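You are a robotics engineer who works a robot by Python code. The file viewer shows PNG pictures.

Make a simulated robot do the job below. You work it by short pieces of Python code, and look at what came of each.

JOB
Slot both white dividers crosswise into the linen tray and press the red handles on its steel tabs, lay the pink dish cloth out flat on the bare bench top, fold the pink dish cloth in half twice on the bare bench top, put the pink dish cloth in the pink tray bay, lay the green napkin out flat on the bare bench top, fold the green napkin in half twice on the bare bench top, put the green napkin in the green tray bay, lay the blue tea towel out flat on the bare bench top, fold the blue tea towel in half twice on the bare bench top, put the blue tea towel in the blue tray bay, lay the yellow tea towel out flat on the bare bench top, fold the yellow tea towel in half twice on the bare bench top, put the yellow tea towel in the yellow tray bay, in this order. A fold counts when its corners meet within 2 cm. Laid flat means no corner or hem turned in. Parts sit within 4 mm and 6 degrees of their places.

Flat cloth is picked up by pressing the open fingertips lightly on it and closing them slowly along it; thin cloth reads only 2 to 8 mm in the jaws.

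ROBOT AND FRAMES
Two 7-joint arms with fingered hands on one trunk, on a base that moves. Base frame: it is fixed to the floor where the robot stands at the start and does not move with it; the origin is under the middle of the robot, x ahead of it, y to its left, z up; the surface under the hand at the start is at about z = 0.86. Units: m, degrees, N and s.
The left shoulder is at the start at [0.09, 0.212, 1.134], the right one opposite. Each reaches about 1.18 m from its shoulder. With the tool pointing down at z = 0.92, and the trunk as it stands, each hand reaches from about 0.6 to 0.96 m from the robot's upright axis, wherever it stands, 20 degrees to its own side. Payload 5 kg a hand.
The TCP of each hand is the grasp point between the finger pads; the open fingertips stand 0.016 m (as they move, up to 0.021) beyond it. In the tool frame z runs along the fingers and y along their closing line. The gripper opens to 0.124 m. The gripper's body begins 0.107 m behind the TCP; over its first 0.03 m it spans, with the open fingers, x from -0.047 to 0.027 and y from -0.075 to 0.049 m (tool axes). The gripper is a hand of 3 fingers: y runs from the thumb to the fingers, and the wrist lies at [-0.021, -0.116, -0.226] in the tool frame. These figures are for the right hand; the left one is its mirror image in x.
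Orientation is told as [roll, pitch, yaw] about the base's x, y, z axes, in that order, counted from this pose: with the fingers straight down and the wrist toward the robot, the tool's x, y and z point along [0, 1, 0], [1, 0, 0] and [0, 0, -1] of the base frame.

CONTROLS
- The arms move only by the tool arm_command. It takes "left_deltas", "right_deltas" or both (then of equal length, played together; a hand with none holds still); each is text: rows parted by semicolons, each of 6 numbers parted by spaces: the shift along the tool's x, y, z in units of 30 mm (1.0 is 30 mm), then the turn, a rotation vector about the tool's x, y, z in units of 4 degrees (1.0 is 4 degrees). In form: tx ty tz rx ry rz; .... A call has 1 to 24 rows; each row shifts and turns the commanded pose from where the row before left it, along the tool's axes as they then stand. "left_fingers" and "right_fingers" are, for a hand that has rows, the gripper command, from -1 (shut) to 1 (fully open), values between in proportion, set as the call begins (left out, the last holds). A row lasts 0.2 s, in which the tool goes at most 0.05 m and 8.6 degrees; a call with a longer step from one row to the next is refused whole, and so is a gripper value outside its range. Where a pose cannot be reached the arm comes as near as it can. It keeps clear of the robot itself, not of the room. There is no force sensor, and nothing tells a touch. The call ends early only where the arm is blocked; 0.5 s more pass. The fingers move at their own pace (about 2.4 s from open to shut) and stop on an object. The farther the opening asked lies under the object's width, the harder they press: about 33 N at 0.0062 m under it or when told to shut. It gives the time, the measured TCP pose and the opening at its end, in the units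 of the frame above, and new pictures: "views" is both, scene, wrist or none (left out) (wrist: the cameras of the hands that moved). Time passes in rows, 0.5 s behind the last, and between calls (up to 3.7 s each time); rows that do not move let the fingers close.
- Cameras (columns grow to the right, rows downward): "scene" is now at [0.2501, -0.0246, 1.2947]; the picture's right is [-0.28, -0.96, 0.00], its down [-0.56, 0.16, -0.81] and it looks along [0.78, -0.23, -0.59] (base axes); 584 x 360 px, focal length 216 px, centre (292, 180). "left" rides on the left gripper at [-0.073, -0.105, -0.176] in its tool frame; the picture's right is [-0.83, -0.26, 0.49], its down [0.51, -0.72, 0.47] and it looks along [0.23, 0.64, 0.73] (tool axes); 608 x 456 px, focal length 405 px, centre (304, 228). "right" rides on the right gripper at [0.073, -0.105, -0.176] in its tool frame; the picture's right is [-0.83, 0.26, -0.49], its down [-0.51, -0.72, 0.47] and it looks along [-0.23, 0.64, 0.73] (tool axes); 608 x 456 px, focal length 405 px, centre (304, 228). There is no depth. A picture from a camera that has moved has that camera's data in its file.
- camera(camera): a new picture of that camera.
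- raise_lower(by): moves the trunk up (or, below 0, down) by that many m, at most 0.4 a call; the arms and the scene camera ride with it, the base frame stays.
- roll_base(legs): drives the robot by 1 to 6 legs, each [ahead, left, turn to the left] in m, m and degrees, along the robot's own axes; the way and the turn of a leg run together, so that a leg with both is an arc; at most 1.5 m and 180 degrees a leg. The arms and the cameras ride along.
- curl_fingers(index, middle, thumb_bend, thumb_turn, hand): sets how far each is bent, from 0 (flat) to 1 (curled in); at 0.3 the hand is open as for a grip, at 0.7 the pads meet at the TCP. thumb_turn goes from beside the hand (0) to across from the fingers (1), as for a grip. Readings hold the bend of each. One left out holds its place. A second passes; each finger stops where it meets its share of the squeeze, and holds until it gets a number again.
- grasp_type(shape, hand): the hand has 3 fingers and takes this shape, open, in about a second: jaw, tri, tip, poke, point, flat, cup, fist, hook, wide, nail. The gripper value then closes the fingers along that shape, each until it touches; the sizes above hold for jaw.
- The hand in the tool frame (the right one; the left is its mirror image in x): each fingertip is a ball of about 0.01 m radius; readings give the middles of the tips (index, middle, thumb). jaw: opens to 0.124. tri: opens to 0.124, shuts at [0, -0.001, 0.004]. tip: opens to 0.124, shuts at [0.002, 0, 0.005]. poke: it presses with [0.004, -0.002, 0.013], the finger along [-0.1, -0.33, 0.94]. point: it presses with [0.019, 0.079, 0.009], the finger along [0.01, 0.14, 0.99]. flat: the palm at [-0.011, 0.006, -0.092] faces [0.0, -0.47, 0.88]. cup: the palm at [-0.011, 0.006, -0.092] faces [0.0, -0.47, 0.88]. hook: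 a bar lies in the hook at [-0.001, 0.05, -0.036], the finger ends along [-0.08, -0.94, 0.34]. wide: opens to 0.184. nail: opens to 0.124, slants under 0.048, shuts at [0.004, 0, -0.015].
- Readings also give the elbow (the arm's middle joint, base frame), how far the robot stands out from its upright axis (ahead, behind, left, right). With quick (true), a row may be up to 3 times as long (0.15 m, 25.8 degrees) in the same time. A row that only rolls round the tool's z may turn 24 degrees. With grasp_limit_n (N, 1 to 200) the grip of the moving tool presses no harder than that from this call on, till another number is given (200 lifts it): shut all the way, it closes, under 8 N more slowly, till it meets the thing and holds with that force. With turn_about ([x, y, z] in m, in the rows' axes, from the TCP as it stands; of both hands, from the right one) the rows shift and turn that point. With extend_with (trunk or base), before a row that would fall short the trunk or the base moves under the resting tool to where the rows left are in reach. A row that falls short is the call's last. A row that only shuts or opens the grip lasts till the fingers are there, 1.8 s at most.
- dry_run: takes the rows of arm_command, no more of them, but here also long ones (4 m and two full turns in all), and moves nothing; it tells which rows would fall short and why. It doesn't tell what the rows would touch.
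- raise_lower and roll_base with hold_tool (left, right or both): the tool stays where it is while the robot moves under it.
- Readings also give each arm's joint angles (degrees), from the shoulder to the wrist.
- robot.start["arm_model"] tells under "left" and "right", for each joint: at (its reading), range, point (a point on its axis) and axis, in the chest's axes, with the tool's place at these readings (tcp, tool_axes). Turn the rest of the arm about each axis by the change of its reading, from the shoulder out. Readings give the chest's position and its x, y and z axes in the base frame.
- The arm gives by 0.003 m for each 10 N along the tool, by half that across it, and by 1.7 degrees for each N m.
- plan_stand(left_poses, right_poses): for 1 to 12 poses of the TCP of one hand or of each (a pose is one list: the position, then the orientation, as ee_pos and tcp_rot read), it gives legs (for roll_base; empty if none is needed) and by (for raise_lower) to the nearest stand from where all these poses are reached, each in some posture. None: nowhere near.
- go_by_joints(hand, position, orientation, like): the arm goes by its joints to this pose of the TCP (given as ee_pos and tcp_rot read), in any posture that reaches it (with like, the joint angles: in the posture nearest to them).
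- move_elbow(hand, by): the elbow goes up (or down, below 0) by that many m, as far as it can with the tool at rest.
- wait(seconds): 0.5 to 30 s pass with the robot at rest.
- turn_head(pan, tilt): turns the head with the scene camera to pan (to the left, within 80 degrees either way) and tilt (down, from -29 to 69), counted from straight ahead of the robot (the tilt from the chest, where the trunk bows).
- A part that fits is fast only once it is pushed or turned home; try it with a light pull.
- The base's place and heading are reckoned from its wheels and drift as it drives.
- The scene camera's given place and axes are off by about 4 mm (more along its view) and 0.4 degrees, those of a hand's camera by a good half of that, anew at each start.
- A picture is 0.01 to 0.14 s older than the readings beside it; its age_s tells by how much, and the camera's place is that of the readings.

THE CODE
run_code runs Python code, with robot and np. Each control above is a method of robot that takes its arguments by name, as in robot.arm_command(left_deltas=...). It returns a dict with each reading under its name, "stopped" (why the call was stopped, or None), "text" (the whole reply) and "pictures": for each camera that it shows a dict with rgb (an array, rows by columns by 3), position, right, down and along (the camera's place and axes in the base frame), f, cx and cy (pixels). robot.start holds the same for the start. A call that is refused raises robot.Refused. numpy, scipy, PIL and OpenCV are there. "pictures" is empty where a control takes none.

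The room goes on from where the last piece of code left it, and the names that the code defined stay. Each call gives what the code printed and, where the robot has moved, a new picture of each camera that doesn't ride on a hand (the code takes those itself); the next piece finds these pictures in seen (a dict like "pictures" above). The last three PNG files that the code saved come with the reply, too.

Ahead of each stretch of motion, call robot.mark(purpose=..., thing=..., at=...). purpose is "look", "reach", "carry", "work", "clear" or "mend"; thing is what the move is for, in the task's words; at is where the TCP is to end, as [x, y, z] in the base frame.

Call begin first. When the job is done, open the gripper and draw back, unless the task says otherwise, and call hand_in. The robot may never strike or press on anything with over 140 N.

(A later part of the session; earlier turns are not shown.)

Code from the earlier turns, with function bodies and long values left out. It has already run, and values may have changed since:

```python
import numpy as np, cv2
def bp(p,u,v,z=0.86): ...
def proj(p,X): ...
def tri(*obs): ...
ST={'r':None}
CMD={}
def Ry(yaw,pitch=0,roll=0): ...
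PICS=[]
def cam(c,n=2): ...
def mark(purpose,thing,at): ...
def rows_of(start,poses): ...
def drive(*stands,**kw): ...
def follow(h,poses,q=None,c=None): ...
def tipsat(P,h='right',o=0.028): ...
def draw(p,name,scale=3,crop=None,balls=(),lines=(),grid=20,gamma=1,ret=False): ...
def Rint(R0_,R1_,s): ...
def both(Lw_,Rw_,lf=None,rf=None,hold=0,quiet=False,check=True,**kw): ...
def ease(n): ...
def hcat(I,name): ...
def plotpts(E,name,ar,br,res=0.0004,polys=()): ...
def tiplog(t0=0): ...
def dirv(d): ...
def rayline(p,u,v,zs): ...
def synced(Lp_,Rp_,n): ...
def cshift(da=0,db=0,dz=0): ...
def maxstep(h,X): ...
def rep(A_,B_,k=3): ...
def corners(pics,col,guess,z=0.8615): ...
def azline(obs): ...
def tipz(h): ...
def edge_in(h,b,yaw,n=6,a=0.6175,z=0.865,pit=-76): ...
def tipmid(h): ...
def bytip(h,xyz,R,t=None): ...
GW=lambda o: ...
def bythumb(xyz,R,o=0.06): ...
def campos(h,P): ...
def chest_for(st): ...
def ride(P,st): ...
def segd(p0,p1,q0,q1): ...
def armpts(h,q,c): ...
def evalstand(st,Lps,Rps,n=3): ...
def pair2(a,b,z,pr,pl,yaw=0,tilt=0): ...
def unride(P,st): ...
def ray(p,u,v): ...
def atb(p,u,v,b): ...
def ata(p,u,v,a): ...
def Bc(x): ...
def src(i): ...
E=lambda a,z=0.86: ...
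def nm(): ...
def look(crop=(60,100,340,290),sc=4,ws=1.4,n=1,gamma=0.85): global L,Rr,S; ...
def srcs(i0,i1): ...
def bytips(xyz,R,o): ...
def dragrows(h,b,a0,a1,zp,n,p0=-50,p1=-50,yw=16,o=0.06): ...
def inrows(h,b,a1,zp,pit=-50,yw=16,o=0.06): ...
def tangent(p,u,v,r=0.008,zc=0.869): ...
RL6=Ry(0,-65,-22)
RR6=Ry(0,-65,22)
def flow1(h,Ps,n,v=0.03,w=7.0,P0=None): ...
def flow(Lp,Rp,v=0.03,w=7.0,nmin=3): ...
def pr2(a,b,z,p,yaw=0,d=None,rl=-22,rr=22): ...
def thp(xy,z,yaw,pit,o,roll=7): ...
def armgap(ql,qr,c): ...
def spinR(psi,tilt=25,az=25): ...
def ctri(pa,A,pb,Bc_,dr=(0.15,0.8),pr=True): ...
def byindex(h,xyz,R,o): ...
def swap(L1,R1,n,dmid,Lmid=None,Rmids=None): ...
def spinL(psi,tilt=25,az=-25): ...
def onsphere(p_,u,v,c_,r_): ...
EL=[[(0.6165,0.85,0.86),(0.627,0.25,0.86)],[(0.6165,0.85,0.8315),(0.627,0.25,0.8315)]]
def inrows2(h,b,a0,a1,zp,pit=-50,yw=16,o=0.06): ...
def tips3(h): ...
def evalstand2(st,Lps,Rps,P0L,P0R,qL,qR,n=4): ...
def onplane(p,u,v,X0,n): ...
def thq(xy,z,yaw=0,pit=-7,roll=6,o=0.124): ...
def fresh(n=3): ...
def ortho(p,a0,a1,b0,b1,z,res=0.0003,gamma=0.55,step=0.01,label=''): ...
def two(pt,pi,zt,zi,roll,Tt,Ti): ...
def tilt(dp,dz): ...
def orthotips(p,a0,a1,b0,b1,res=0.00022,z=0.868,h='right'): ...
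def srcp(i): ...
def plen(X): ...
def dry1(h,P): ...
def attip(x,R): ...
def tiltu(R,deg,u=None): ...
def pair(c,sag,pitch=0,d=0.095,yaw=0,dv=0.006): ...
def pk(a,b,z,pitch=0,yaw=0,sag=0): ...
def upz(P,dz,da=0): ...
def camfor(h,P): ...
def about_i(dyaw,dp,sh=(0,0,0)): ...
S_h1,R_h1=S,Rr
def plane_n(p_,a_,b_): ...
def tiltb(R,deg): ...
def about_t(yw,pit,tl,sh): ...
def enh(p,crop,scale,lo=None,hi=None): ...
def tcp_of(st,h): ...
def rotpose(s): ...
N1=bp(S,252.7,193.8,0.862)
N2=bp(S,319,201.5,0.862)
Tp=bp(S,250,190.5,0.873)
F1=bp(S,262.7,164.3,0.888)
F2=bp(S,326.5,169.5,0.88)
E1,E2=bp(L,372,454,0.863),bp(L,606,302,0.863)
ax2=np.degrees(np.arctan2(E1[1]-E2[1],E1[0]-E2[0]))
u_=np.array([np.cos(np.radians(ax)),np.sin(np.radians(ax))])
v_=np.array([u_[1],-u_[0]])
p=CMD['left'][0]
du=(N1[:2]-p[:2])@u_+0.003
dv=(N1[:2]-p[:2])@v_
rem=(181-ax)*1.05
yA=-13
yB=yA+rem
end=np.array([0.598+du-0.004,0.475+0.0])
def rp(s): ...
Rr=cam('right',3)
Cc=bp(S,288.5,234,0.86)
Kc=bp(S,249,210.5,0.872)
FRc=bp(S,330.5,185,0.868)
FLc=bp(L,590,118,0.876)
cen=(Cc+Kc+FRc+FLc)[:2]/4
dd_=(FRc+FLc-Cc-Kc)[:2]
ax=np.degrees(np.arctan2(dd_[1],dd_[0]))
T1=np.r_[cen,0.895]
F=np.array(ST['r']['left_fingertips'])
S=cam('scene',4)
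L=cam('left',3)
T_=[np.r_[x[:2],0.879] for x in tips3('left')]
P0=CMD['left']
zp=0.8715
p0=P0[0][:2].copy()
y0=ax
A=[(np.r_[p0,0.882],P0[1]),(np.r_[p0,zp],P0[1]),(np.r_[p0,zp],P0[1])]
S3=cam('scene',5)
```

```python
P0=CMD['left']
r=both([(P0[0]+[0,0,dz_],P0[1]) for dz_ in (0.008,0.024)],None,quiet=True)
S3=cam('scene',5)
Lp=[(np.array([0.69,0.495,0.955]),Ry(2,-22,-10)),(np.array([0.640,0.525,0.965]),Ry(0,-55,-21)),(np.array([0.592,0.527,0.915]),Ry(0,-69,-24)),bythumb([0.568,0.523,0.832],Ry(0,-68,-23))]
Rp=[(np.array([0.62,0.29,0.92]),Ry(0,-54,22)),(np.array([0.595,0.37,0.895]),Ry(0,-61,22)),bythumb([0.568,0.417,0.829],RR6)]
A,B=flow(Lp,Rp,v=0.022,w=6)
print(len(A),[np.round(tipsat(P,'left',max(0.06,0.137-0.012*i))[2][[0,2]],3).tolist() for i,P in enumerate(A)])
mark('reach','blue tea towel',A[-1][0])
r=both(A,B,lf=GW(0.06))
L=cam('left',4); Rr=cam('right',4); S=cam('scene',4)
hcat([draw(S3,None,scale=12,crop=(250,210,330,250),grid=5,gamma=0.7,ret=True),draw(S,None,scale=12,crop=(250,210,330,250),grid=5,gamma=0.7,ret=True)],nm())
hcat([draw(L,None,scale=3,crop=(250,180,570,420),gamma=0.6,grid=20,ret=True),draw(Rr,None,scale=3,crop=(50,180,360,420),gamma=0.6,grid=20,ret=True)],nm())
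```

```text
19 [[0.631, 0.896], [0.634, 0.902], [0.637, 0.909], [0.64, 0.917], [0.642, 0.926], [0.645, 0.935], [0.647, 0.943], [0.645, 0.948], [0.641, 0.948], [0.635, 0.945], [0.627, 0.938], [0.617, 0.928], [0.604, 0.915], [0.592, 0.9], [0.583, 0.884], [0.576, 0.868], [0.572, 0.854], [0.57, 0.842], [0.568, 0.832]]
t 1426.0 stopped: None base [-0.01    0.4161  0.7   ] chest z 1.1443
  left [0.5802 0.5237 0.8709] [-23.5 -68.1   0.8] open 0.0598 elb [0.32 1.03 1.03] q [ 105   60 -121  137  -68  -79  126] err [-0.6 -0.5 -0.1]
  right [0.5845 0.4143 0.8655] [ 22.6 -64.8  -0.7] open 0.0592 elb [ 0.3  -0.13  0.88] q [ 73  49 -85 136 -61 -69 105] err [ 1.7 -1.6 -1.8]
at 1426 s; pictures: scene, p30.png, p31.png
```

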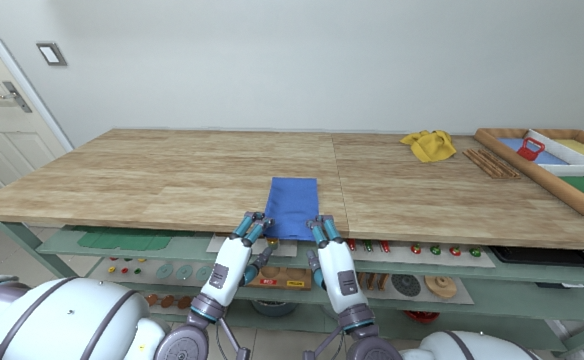

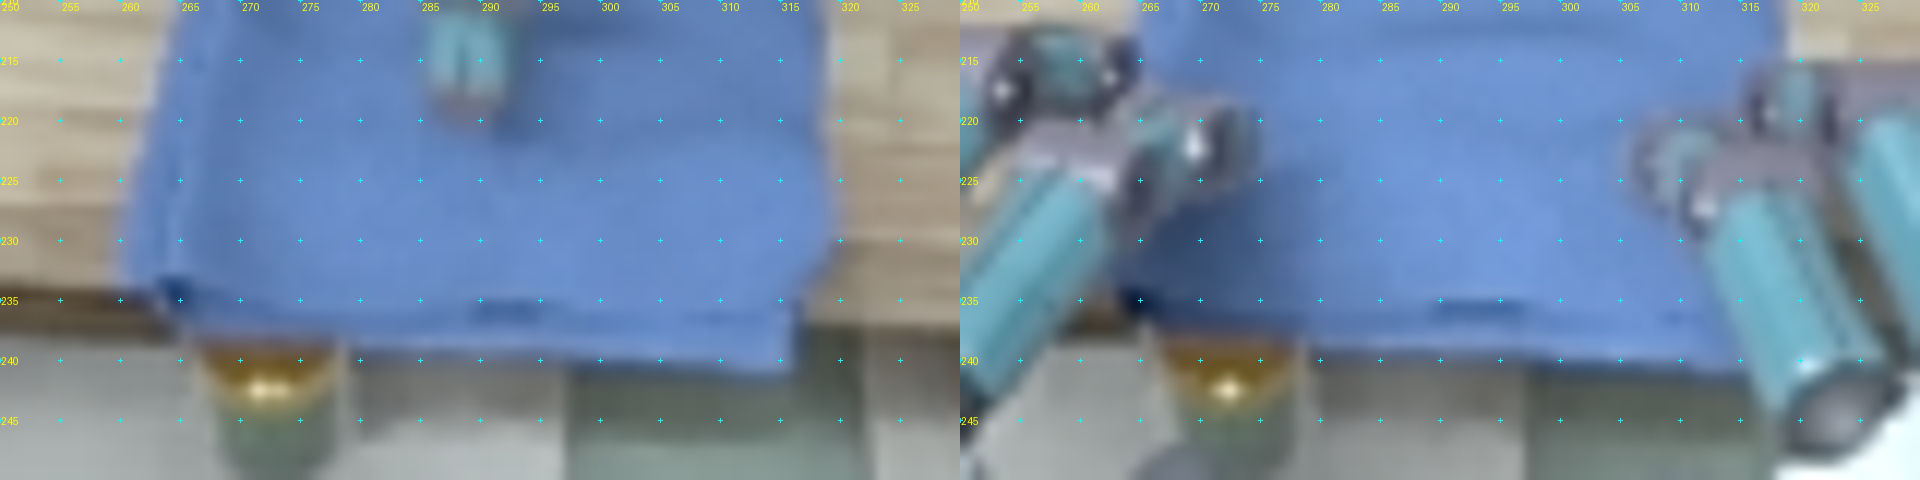

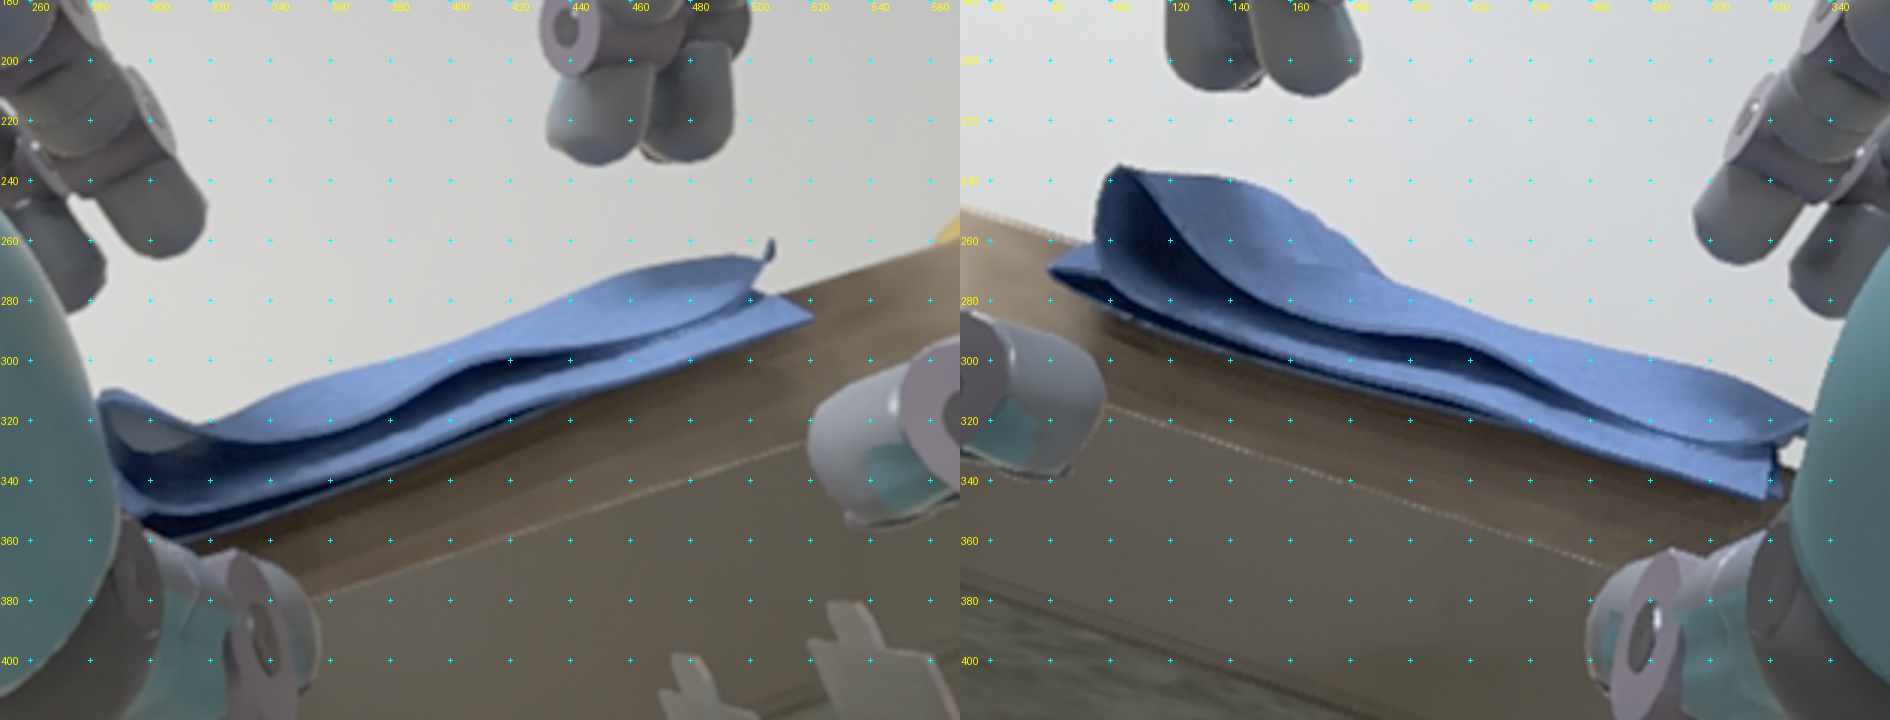

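```python
L=cam('left',10); Rr=cam('right',10)
hcat([draw(L,None,scale=13,crop=(465,245,535,310),gamma=0.6,grid=5,ret=True),draw(Rr,None,scale=13,crop=(285,295,345,360),gamma=0.6,grid=5,ret=True)],nm())
print('l2',tri((L,521,286),(Rr,318.5,346.5),(S3,316,241.3)))
print('horn ray',[np.round(proj(Rr,ata(L,507,260,a_))).tolist()+np.round(ata(L,507,260,a_),3).tolist()+np.round(proj(S3,ata(L,507,260,a_))).tolist() for a_ in (0.59,0.60,0.61,0.62,0.64,0.66)])
Lprev=[p for p in PICS if p['cam']=='left' and abs(p['state']['clock']-1410.0)<0.3][-1]
draw(Lprev,nm(),scale=9,crop=(150,370,250,456),gamma=0.55,grid=10)
```

```text
l2 (array([0.5944, 0.4042, 0.8507]), [array([1.7, 0.5]), array([-0.4, -0.7]), array([-0.1, -0.2])])
horn ray [[320.0, 314.0, 0.59, 0.408, 0.867, 315.0, 238.0], [328.0, 317.0, 0.6, 0.403, 0.868, 317.0, 235.0], [336.0, 319.0, 0.61, 0.398, 0.868, 319.0, 232.0], [343.0, 320.0, 0.62, 0.392, 0.869, 321.0, 229.0], [356.0, 324.0, 0.64, 0.382, 0.871, 325.0, 223.0], [367.0, 327.0, 0.66, 0.371, 0.873, 329.0, 217.0]]
at 1426 s; pictures: p32.png, p33.png
```

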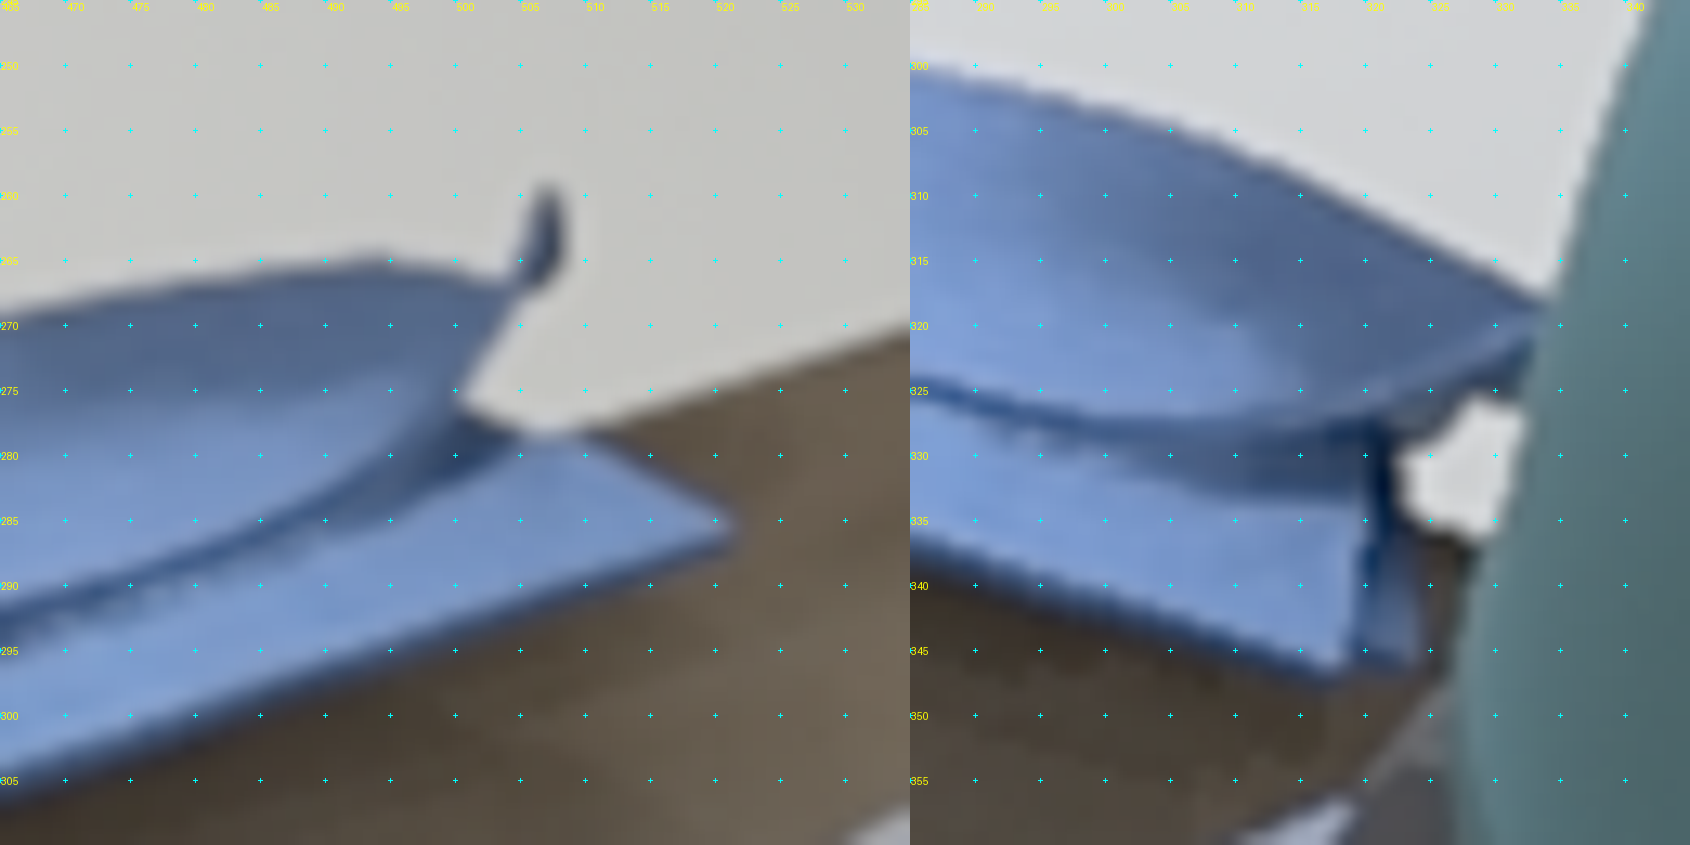

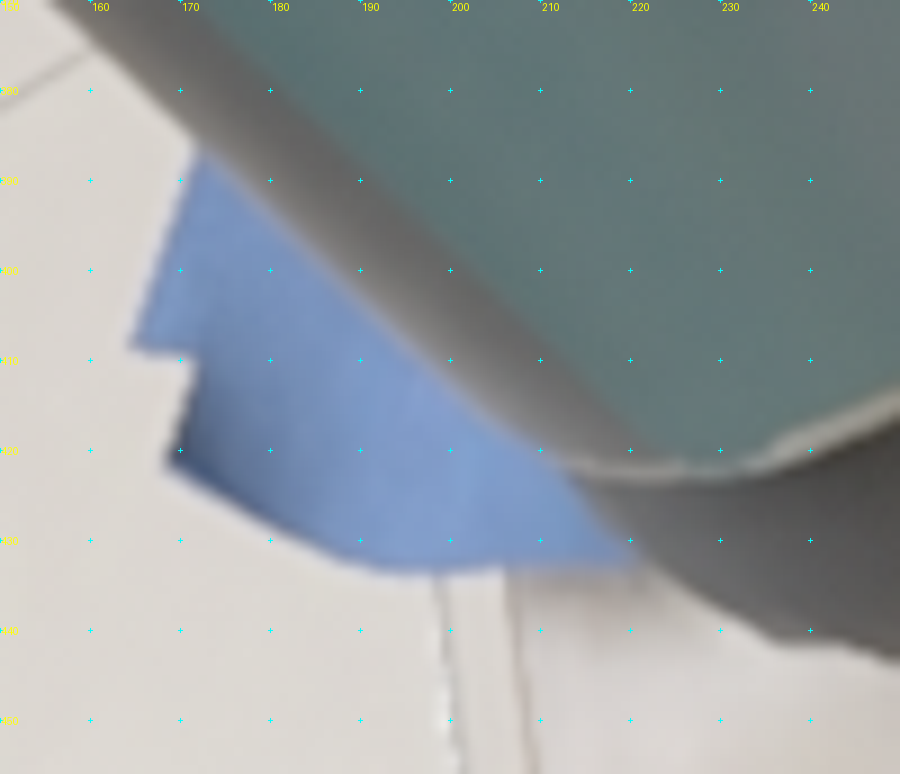

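```python
bl,br=0.522,0.419
A=[bythumb([0.574,0.523,0.829],RL6),bythumb([0.587,bl,0.827],RL6),bythumb([0.601,bl,0.827],RL6),bythumb([0.605,bl,0.828],RL6)]
B=[bythumb([0.574,0.418,0.828],RR6),bythumb([0.588,br,0.828],RR6),bythumb([0.601,br,0.828],RR6),bythumb([0.606,br,0.829],RR6)]
mark('reach','blue tea towel',A[-1][0])
r=both(A,B,quiet=True)
L0,R0=CMD['left'],CMD['right']
A=[(L0[0]+[da,0,dz],L0[1]) for da,dz in [(0.001,0),(0.001,0.001),(0.0,0.002),(-0.002,0.003),(-0.003,0.003),(-0.004,0.003),(-0.005,0.004),(-0.005,0.005),(-0.005,0.006)]]
B=[(R0[0]+[da,0,dz],R0[1]) for da,dz in [(0.001,0),(0.001,0.001),(0.0,0.001),(-0.001,0.001),(-0.002,0.001),(-0.003,0.002),(-0.004,0.003),(-0.004,0.004),(-0.004,0.005)]]
r=both(A,B,lf=-1,rf=-1,grasp_limit_n=12,quiet=True)
for h in ('left','right'): print(h,np.round(tipz(h),4).tolist(),ST['r'][h+'_bend'],ST['r'][h+'_opening'])
S=cam('scene',3); L=cam('left',5); Rr=cam('right',5)
draw(S,nm(),scale=7,crop=(220,160,350,260),grid=10,gamma=0.75)
hcat([draw(L,None,scale=3.3,crop=(270,190,570,380),gamma=0.5,grid=20,ret=True),draw(Rr,None,scale=3.3,crop=(60,190,350,380),gamma=0.5,grid=20,ret=True)],nm())
```

```text
left [[0.6183, 0.5142, 0.8754], [0.6265, 0.5352, 0.8727], [0.6112, 0.5212, 0.8549]] [0.7, 0.7, 0.7, 1.0] 0.0
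right [[0.6212, 0.4275, 0.8736], [0.6311, 0.4042, 0.8732], [0.6144, 0.4199, 0.8533]] [0.7, 0.7, 0.7, 1.0] 0.0
at 1432 s; pictures: scene, p34.png, p35.png
```

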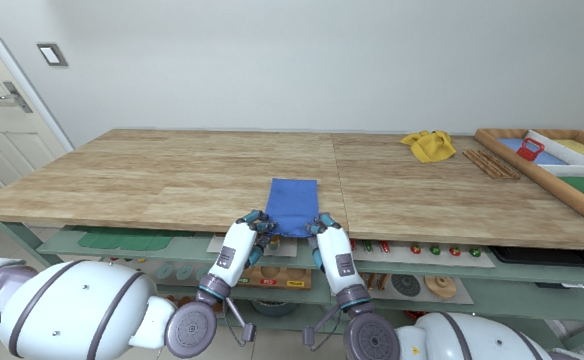

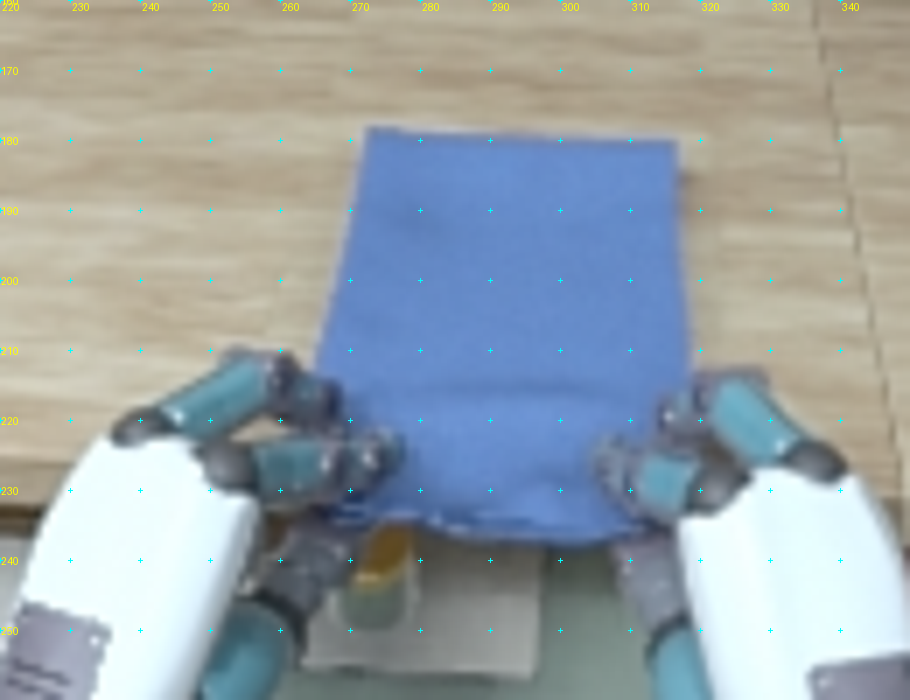

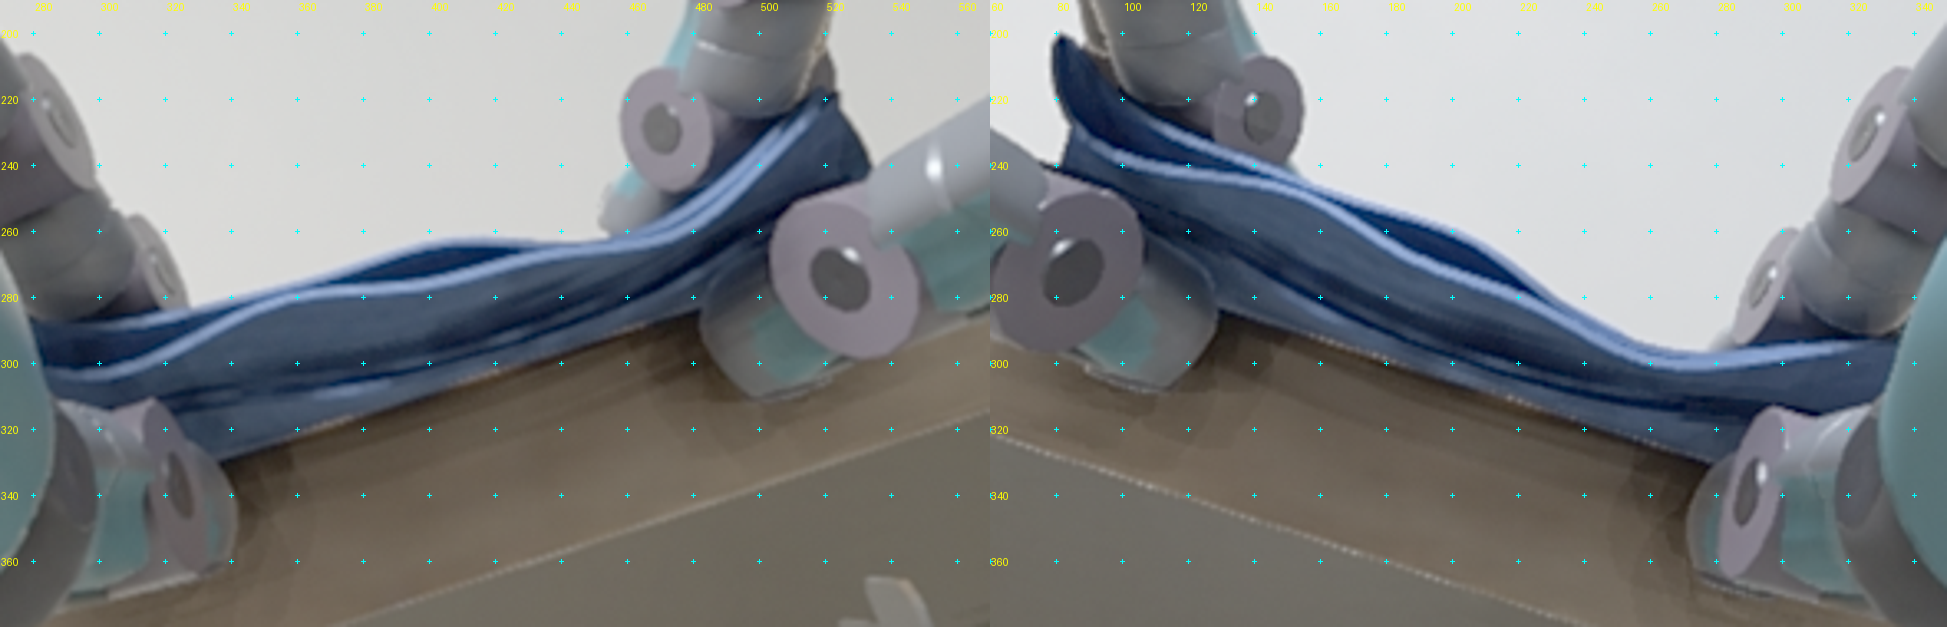

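```python
DB=CMD['left'][0][1]-CMD['right'][0][1]; bm=(CMD['left'][0][1]+CMD['right'][0][1])/2; print(DB,bm)
Ws=[pr2(0.622,bm,0.905,-63),pr2(0.655,bm,0.95,-58),pr2(0.685,bm,1.02,-42),pr2(0.70,bm-0.01,1.115,-31),pr2(0.695,bm-0.11,1.205,-27,4),pr2(0.685,0.22,1.24,-26,10)]
A,B=flow([w[0] for w in Ws],[w[1] for w in Ws],v=0.03); print(len(A))
mark('carry','blue tea towel',[1.139,-0.476,0.909])
r=both(A,B,hold=1)
S=cam('scene',3); L=cam('left',5); Rr=cam('right',5)
draw(S,nm(),scale=7,crop=(340,20,480,180),grid=10,gamma=0.7)
hcat([draw(L,None,scale=3.3,crop=(270,190,570,456),gamma=0.6,grid=20,ret=True),draw(Rr,None,scale=3.3,crop=(60,190,350,456),gamma=0.6,grid=20,ret=True)],nm())
draw(L,nm(),scale=12,crop=(465,195,555,275),gamma=0.6,grid=10)
```

```text
0.10524763956049554 0.47050000000000003
22
t 1437.4 stopped: None base [-0.0099  0.4161  0.7   ] chest z 1.1449
  left [0.6788 0.2713 1.2383] [-22.1 -26.2  10.2] open 0.0 elb [0.48 0.78 1.34] q [151  22 -86 117  52 -87 109] err [ 2.9 -0.5 -1.7]
  right [0.6926 0.168  1.2393] [ 22.1 -26.    9.7] open 0.0 elb [ 0.26 -0.24  1.14] q [118  72 -50 119  82 -58  44] err [-1.5 -0.2 -0.7]
at 1438 s; pictures: scene, p36.png, p37.png, p38.png
```

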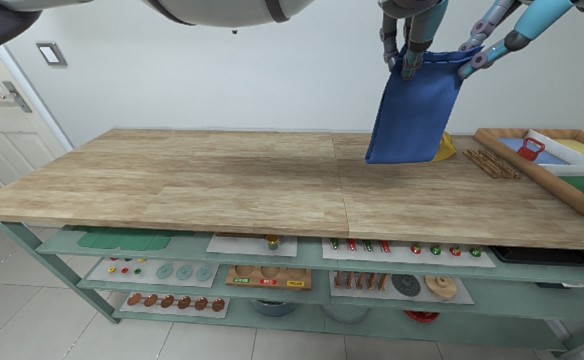

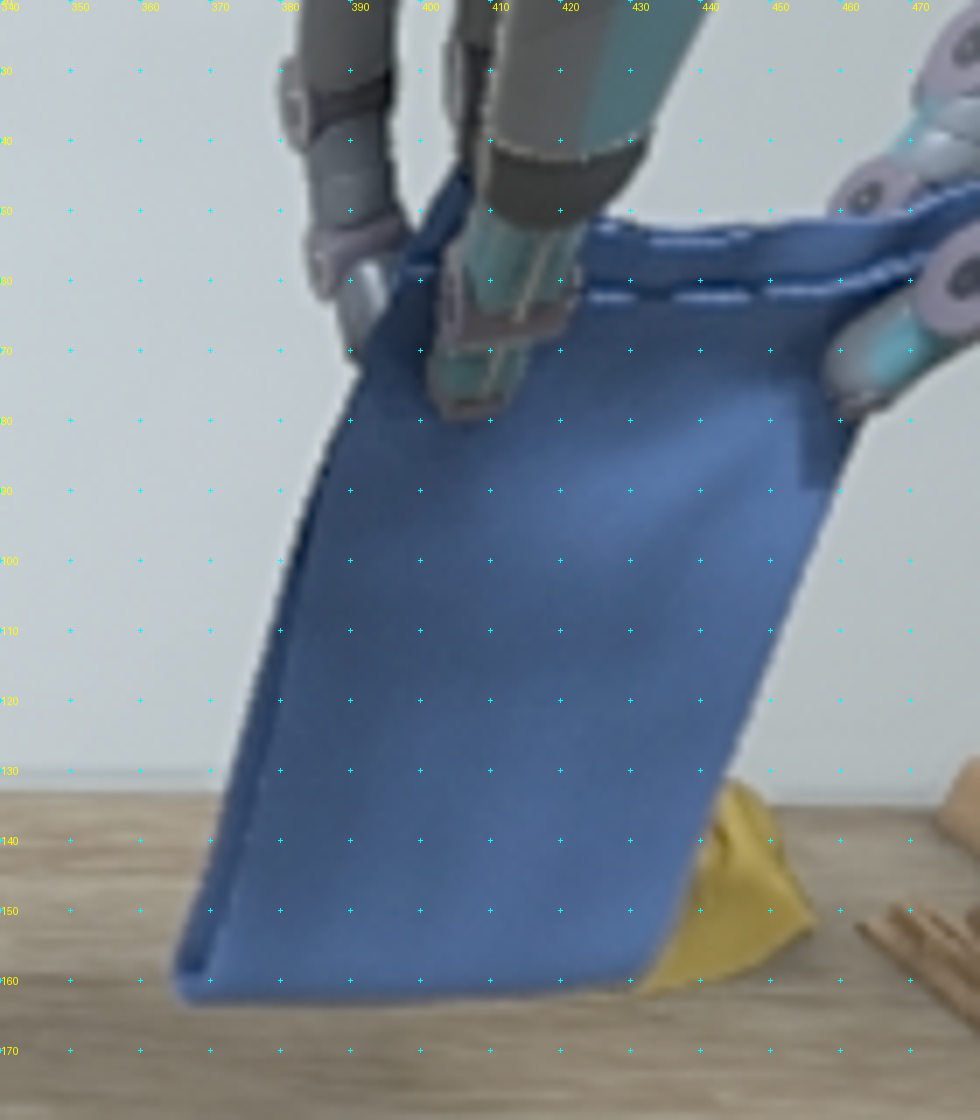

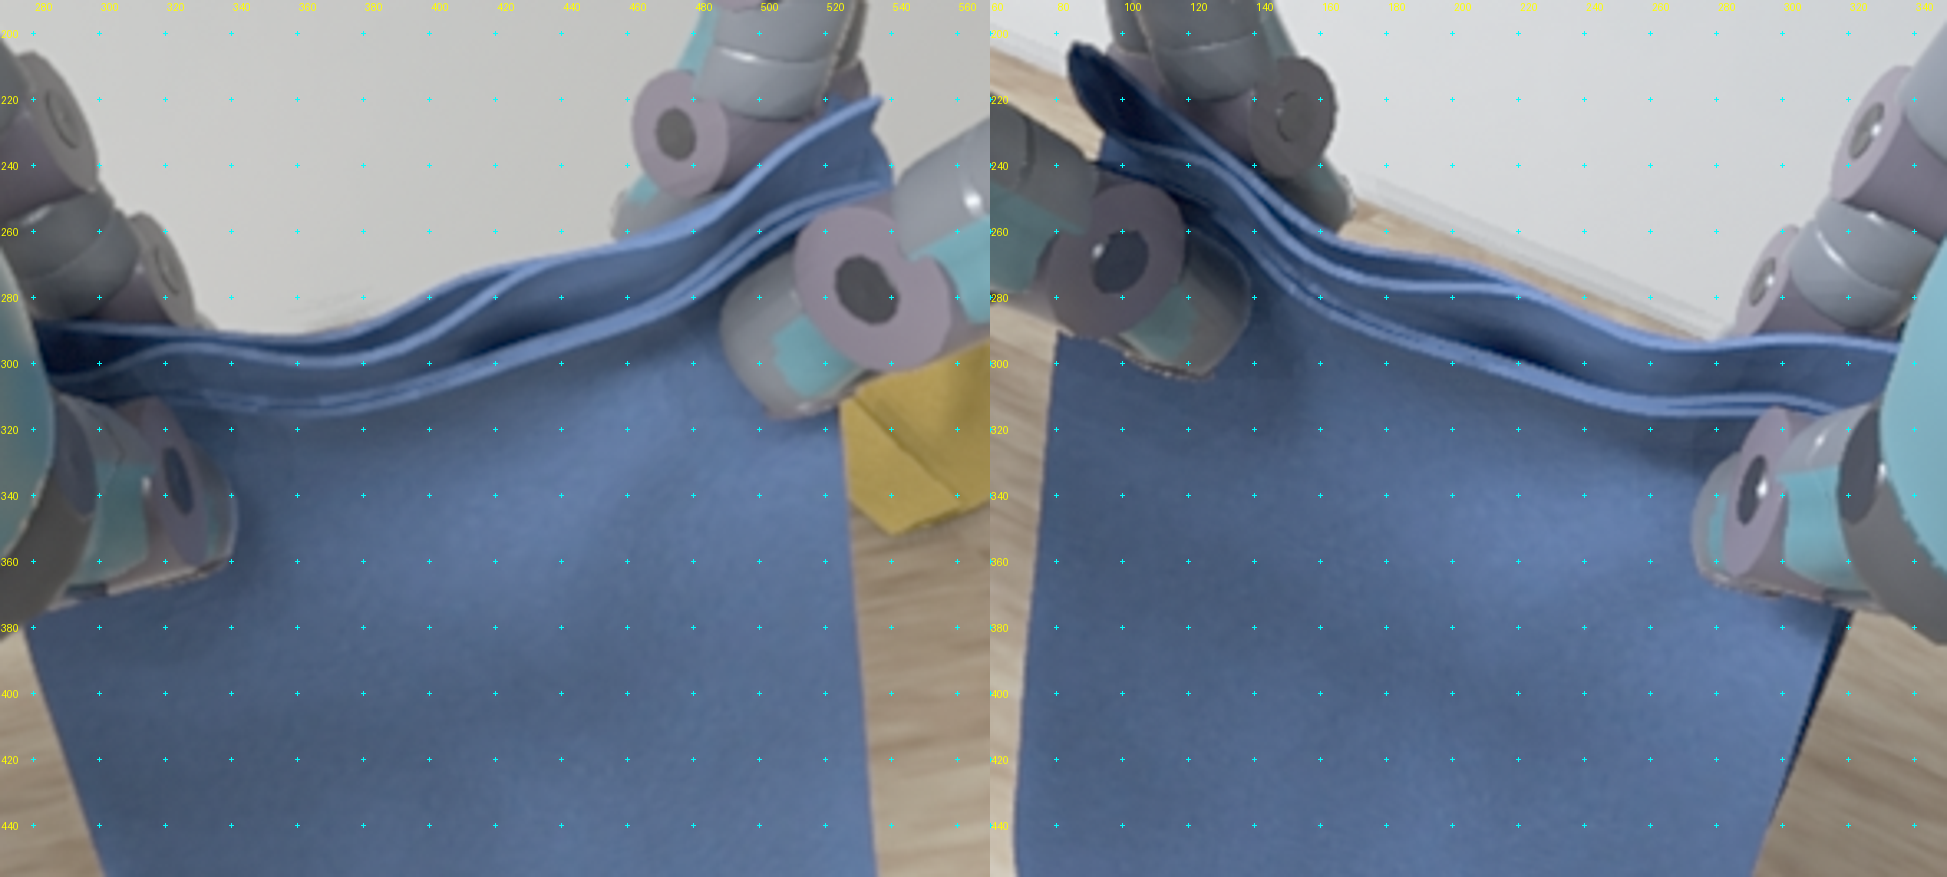

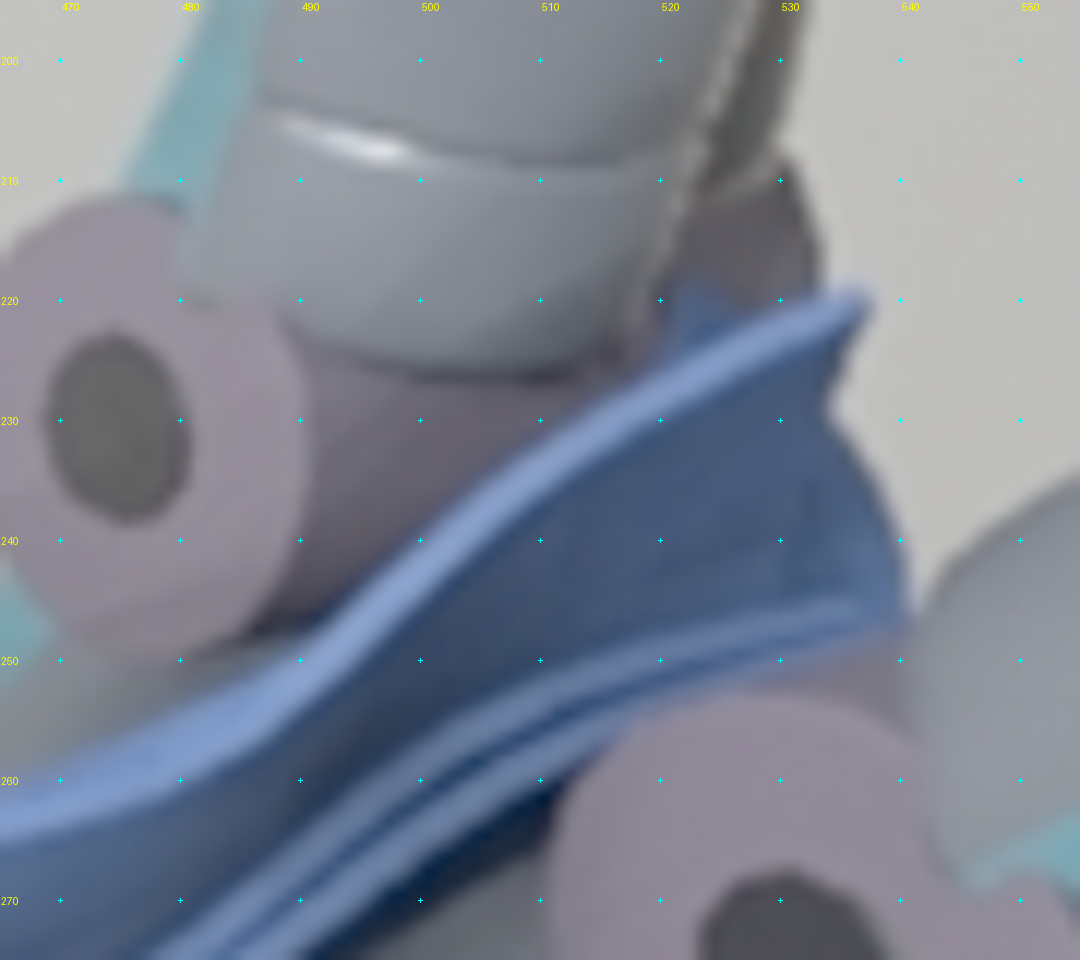

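```python
print('l2',tri((L,537,220),(S,483,45.5)))
hb=[ata(S,u,v,0.70) for u,v in [(366,162),(431,162)]]; print('bottom',np.round(hb,3))
r=drive((0.255,0.015,-11))
S=cam('scene',4); L=cam('left',2); Rr=cam('right',2)
draw(S,nm(),scale=4.5,crop=(260,40,560,260),grid=20,gamma=0.75)
hcat([draw(L,None,scale=1.4,grid=40,gamma=0.7,ret=True),draw(Rr,None,scale=1.4,grid=40,gamma=0.7,ret=True)],nm())
```

```text
l2 (array([0.6805, 0.1548, 1.2639]), [array([-1.9, -0.3]), array([0.5, 0.1])])
bottom [[0.7   0.294 1.024]
 [0.7   0.146 1.031]]
t 1442.0 stopped: None base [  0.2455   0.0257 -11.3   ] chest z 1.1443
  left [ 0.8924 -0.2596  1.2381] [-22.  -26.2  -1.5] open 0.0 elb [0.8  0.28 1.34] q [151  22 -86 117  52 -87 109] err [0. 0. 0.]
  right [ 0.886  -0.3644  1.2394] [ 22.3 -25.9  -2. ] open 0.0 elb [ 0.38 -0.67  1.14] q [118  72 -50 119  82 -58  44] err [0. 0. 0.]
at 1443 s; pictures: scene, p39.png, p0.png
```

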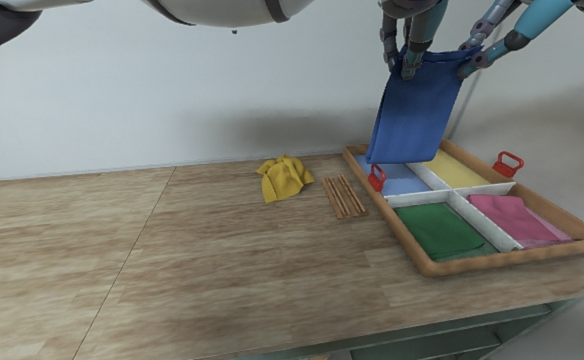

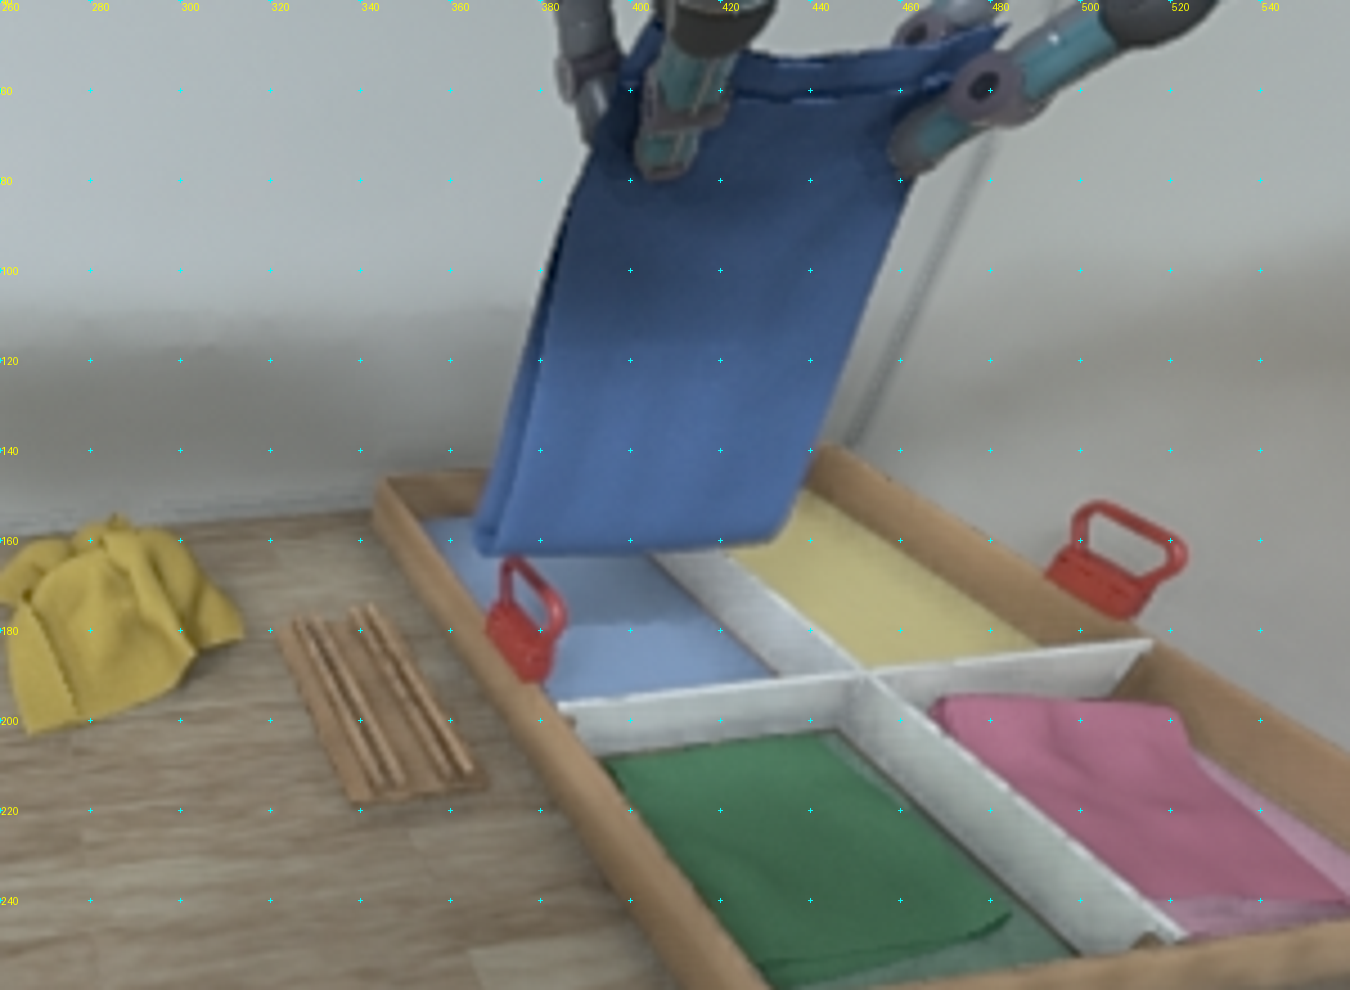

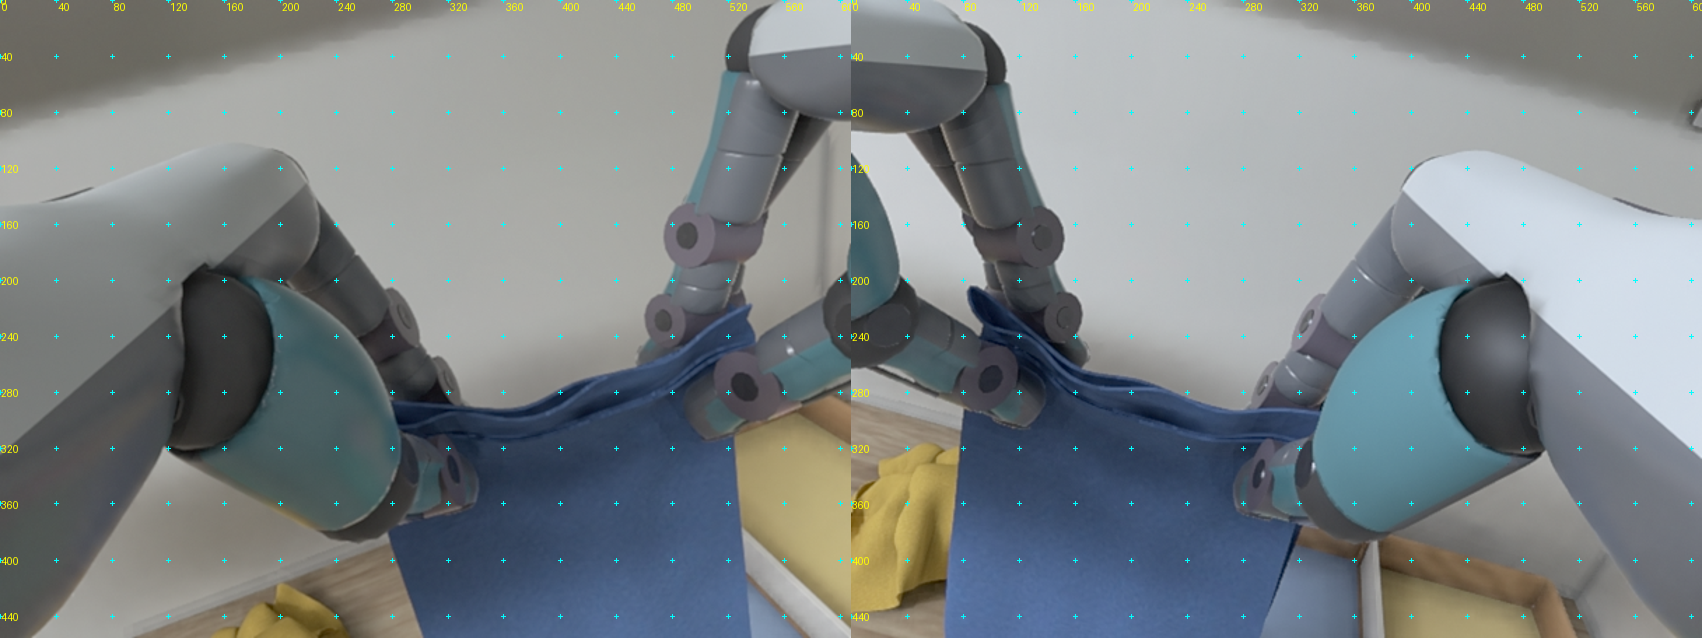

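```python
print('now ',[np.round(bp(S,u,v,0.91),4)[:2].tolist() for u,v in [(384,196.5),(451.5,189.8),(515.5,182.8),(522,247.5)]])
print('prev',[np.round(bp(S_h1,u,v,0.91),4)[:2].tolist() for u,v in [(393.5,200.5),(464,194.3),(531,188.7),(540,257.5)]])
print('handle',np.round(bp(S,375.5,163.5,0.976),4),np.round(bp(S_h1,384,166.3,0.976),4))
DB=0.1052; bb=-0.424
Ws=[pr2(0.897,-0.37,1.228,-26),pr2(0.892,-0.417,1.185,-25),pr2(0.899,bb,1.132,-23),pr2(0.929,bb,1.075,-17),pr2(0.985,bb,1.015,-8),pr2(1.051,bb,0.96,3),pr2(1.105,bb,0.926,12),pr2(1.139,bb,0.909,17)]
A,B=flow([w[0] for w in Ws],[w[1] for w in Ws],v=0.027); print(len(A)); rep(A,B,6)
print(min(x[2][1] for x in follow('right',B)), min(x[2][2] for x in follow('right',B)))
print(robot.dry_run(left_deltas=rows_of(CMD['left'],A[:24]),right_deltas=rows_of(CMD['right'],B[:24]))['text'][:300])
```

```text
now  [[0.9154, -0.3166], [0.919, -0.5186], [0.9254, -0.7267], [0.7219, -0.528]]
prev [[0.9127, -0.3185], [0.9176, -0.5233], [0.9215, -0.7289], [0.717, -0.5304]]
handle [ 0.9817 -0.3068  0.976 ] [ 0.9811 -0.3064  0.976 ]
23
left step (np.float64(0.028), np.float64(3.4)) [[151, 21, -87, 115, 52, -87, 110], [147, 9, -91, 107, 48, -88, 115], [136, 11, -94, 98, 50, -77, 112], [127, 8, -92, 72, 68, -65, 90], [123, 2, -89, 52, 78, -65, 73]] e 0.0002
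right step (np.float64(0.028), np.float64(3.4)) [[117, 73, -50, 117, 84, -57, 41], [109, 80, -51, 110, 96, -49, 23], [106, 69, -58, 100, 92, -54, 21], [111, 48, -65, 69, 91, -70, 14], [116, 34, -67, 44, 91, -77, 5]] e 0.0
-0.680480807312204 1.0726846078381882
every row is in reach
left fingertips at the last pose, as now bent (base frame): [[1.005, -0.667, 0.907], [1.009, -0.644, 0.898], [0.987, -0.653, 0.91]]
right fingertips at the last pose, as now bent (base frame): [[0.982, -0.749, 0.906], [0.974, -0.77, 0.897], [0.958, -0.75, 0.909]]
at 1443 s; pictures: scene
```

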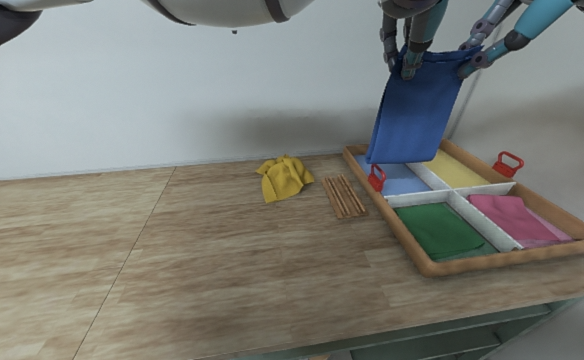

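```python
bb=-0.420
Ws=[pr2(0.899,-0.368,1.228,-26),pr2(0.895,-0.413,1.185,-25),pr2(0.902,bb,1.132,-23),pr2(0.932,bb,1.075,-17),pr2(0.988,bb,1.015,-8),pr2(1.054,bb,0.96,3),pr2(1.108,bb,0.926,12),pr2(1.142,bb,0.908,17)]
A,B=flow([w[0] for w in Ws],[w[1] for w in Ws],v=0.027); print(len(A))
mark('carry','blue tea towel',B[-1][0])
r=both(A,B)
S=cam('scene',5); L=cam('left',3); Rr=cam('right',3)
draw(S,nm(),scale=9,crop=(335,115,475,215),grid=10,gamma=0.7)
hcat([draw(L,None,scale=1.5,grid=40,gamma=0.65,ret=True),draw(Rr,None,scale=1.5,grid=40,gamma=0.65,ret=True)],nm())
```

```text
23
t 1448.7 stopped: None base [  0.2457   0.0254 -11.3   ] chest z 1.1421
  left [ 1.1437 -0.3705  0.9077] [-22.1  17.2  -0.2] open 0.0 elb [0.84 0.1  1.13] q [123   2 -88  51  78 -65  72] err [ 1.7 -3.1 -0.3]
  right [ 1.1411 -0.4753  0.9075] [22.  16.8  0. ] open 0.0 elb [ 0.65 -0.51  1.08] q [116  34 -67  43  91 -77   6] err [-0.9 -2.7 -0.5]
at 1449 s; pictures: scene, p1.png, p2.png
```

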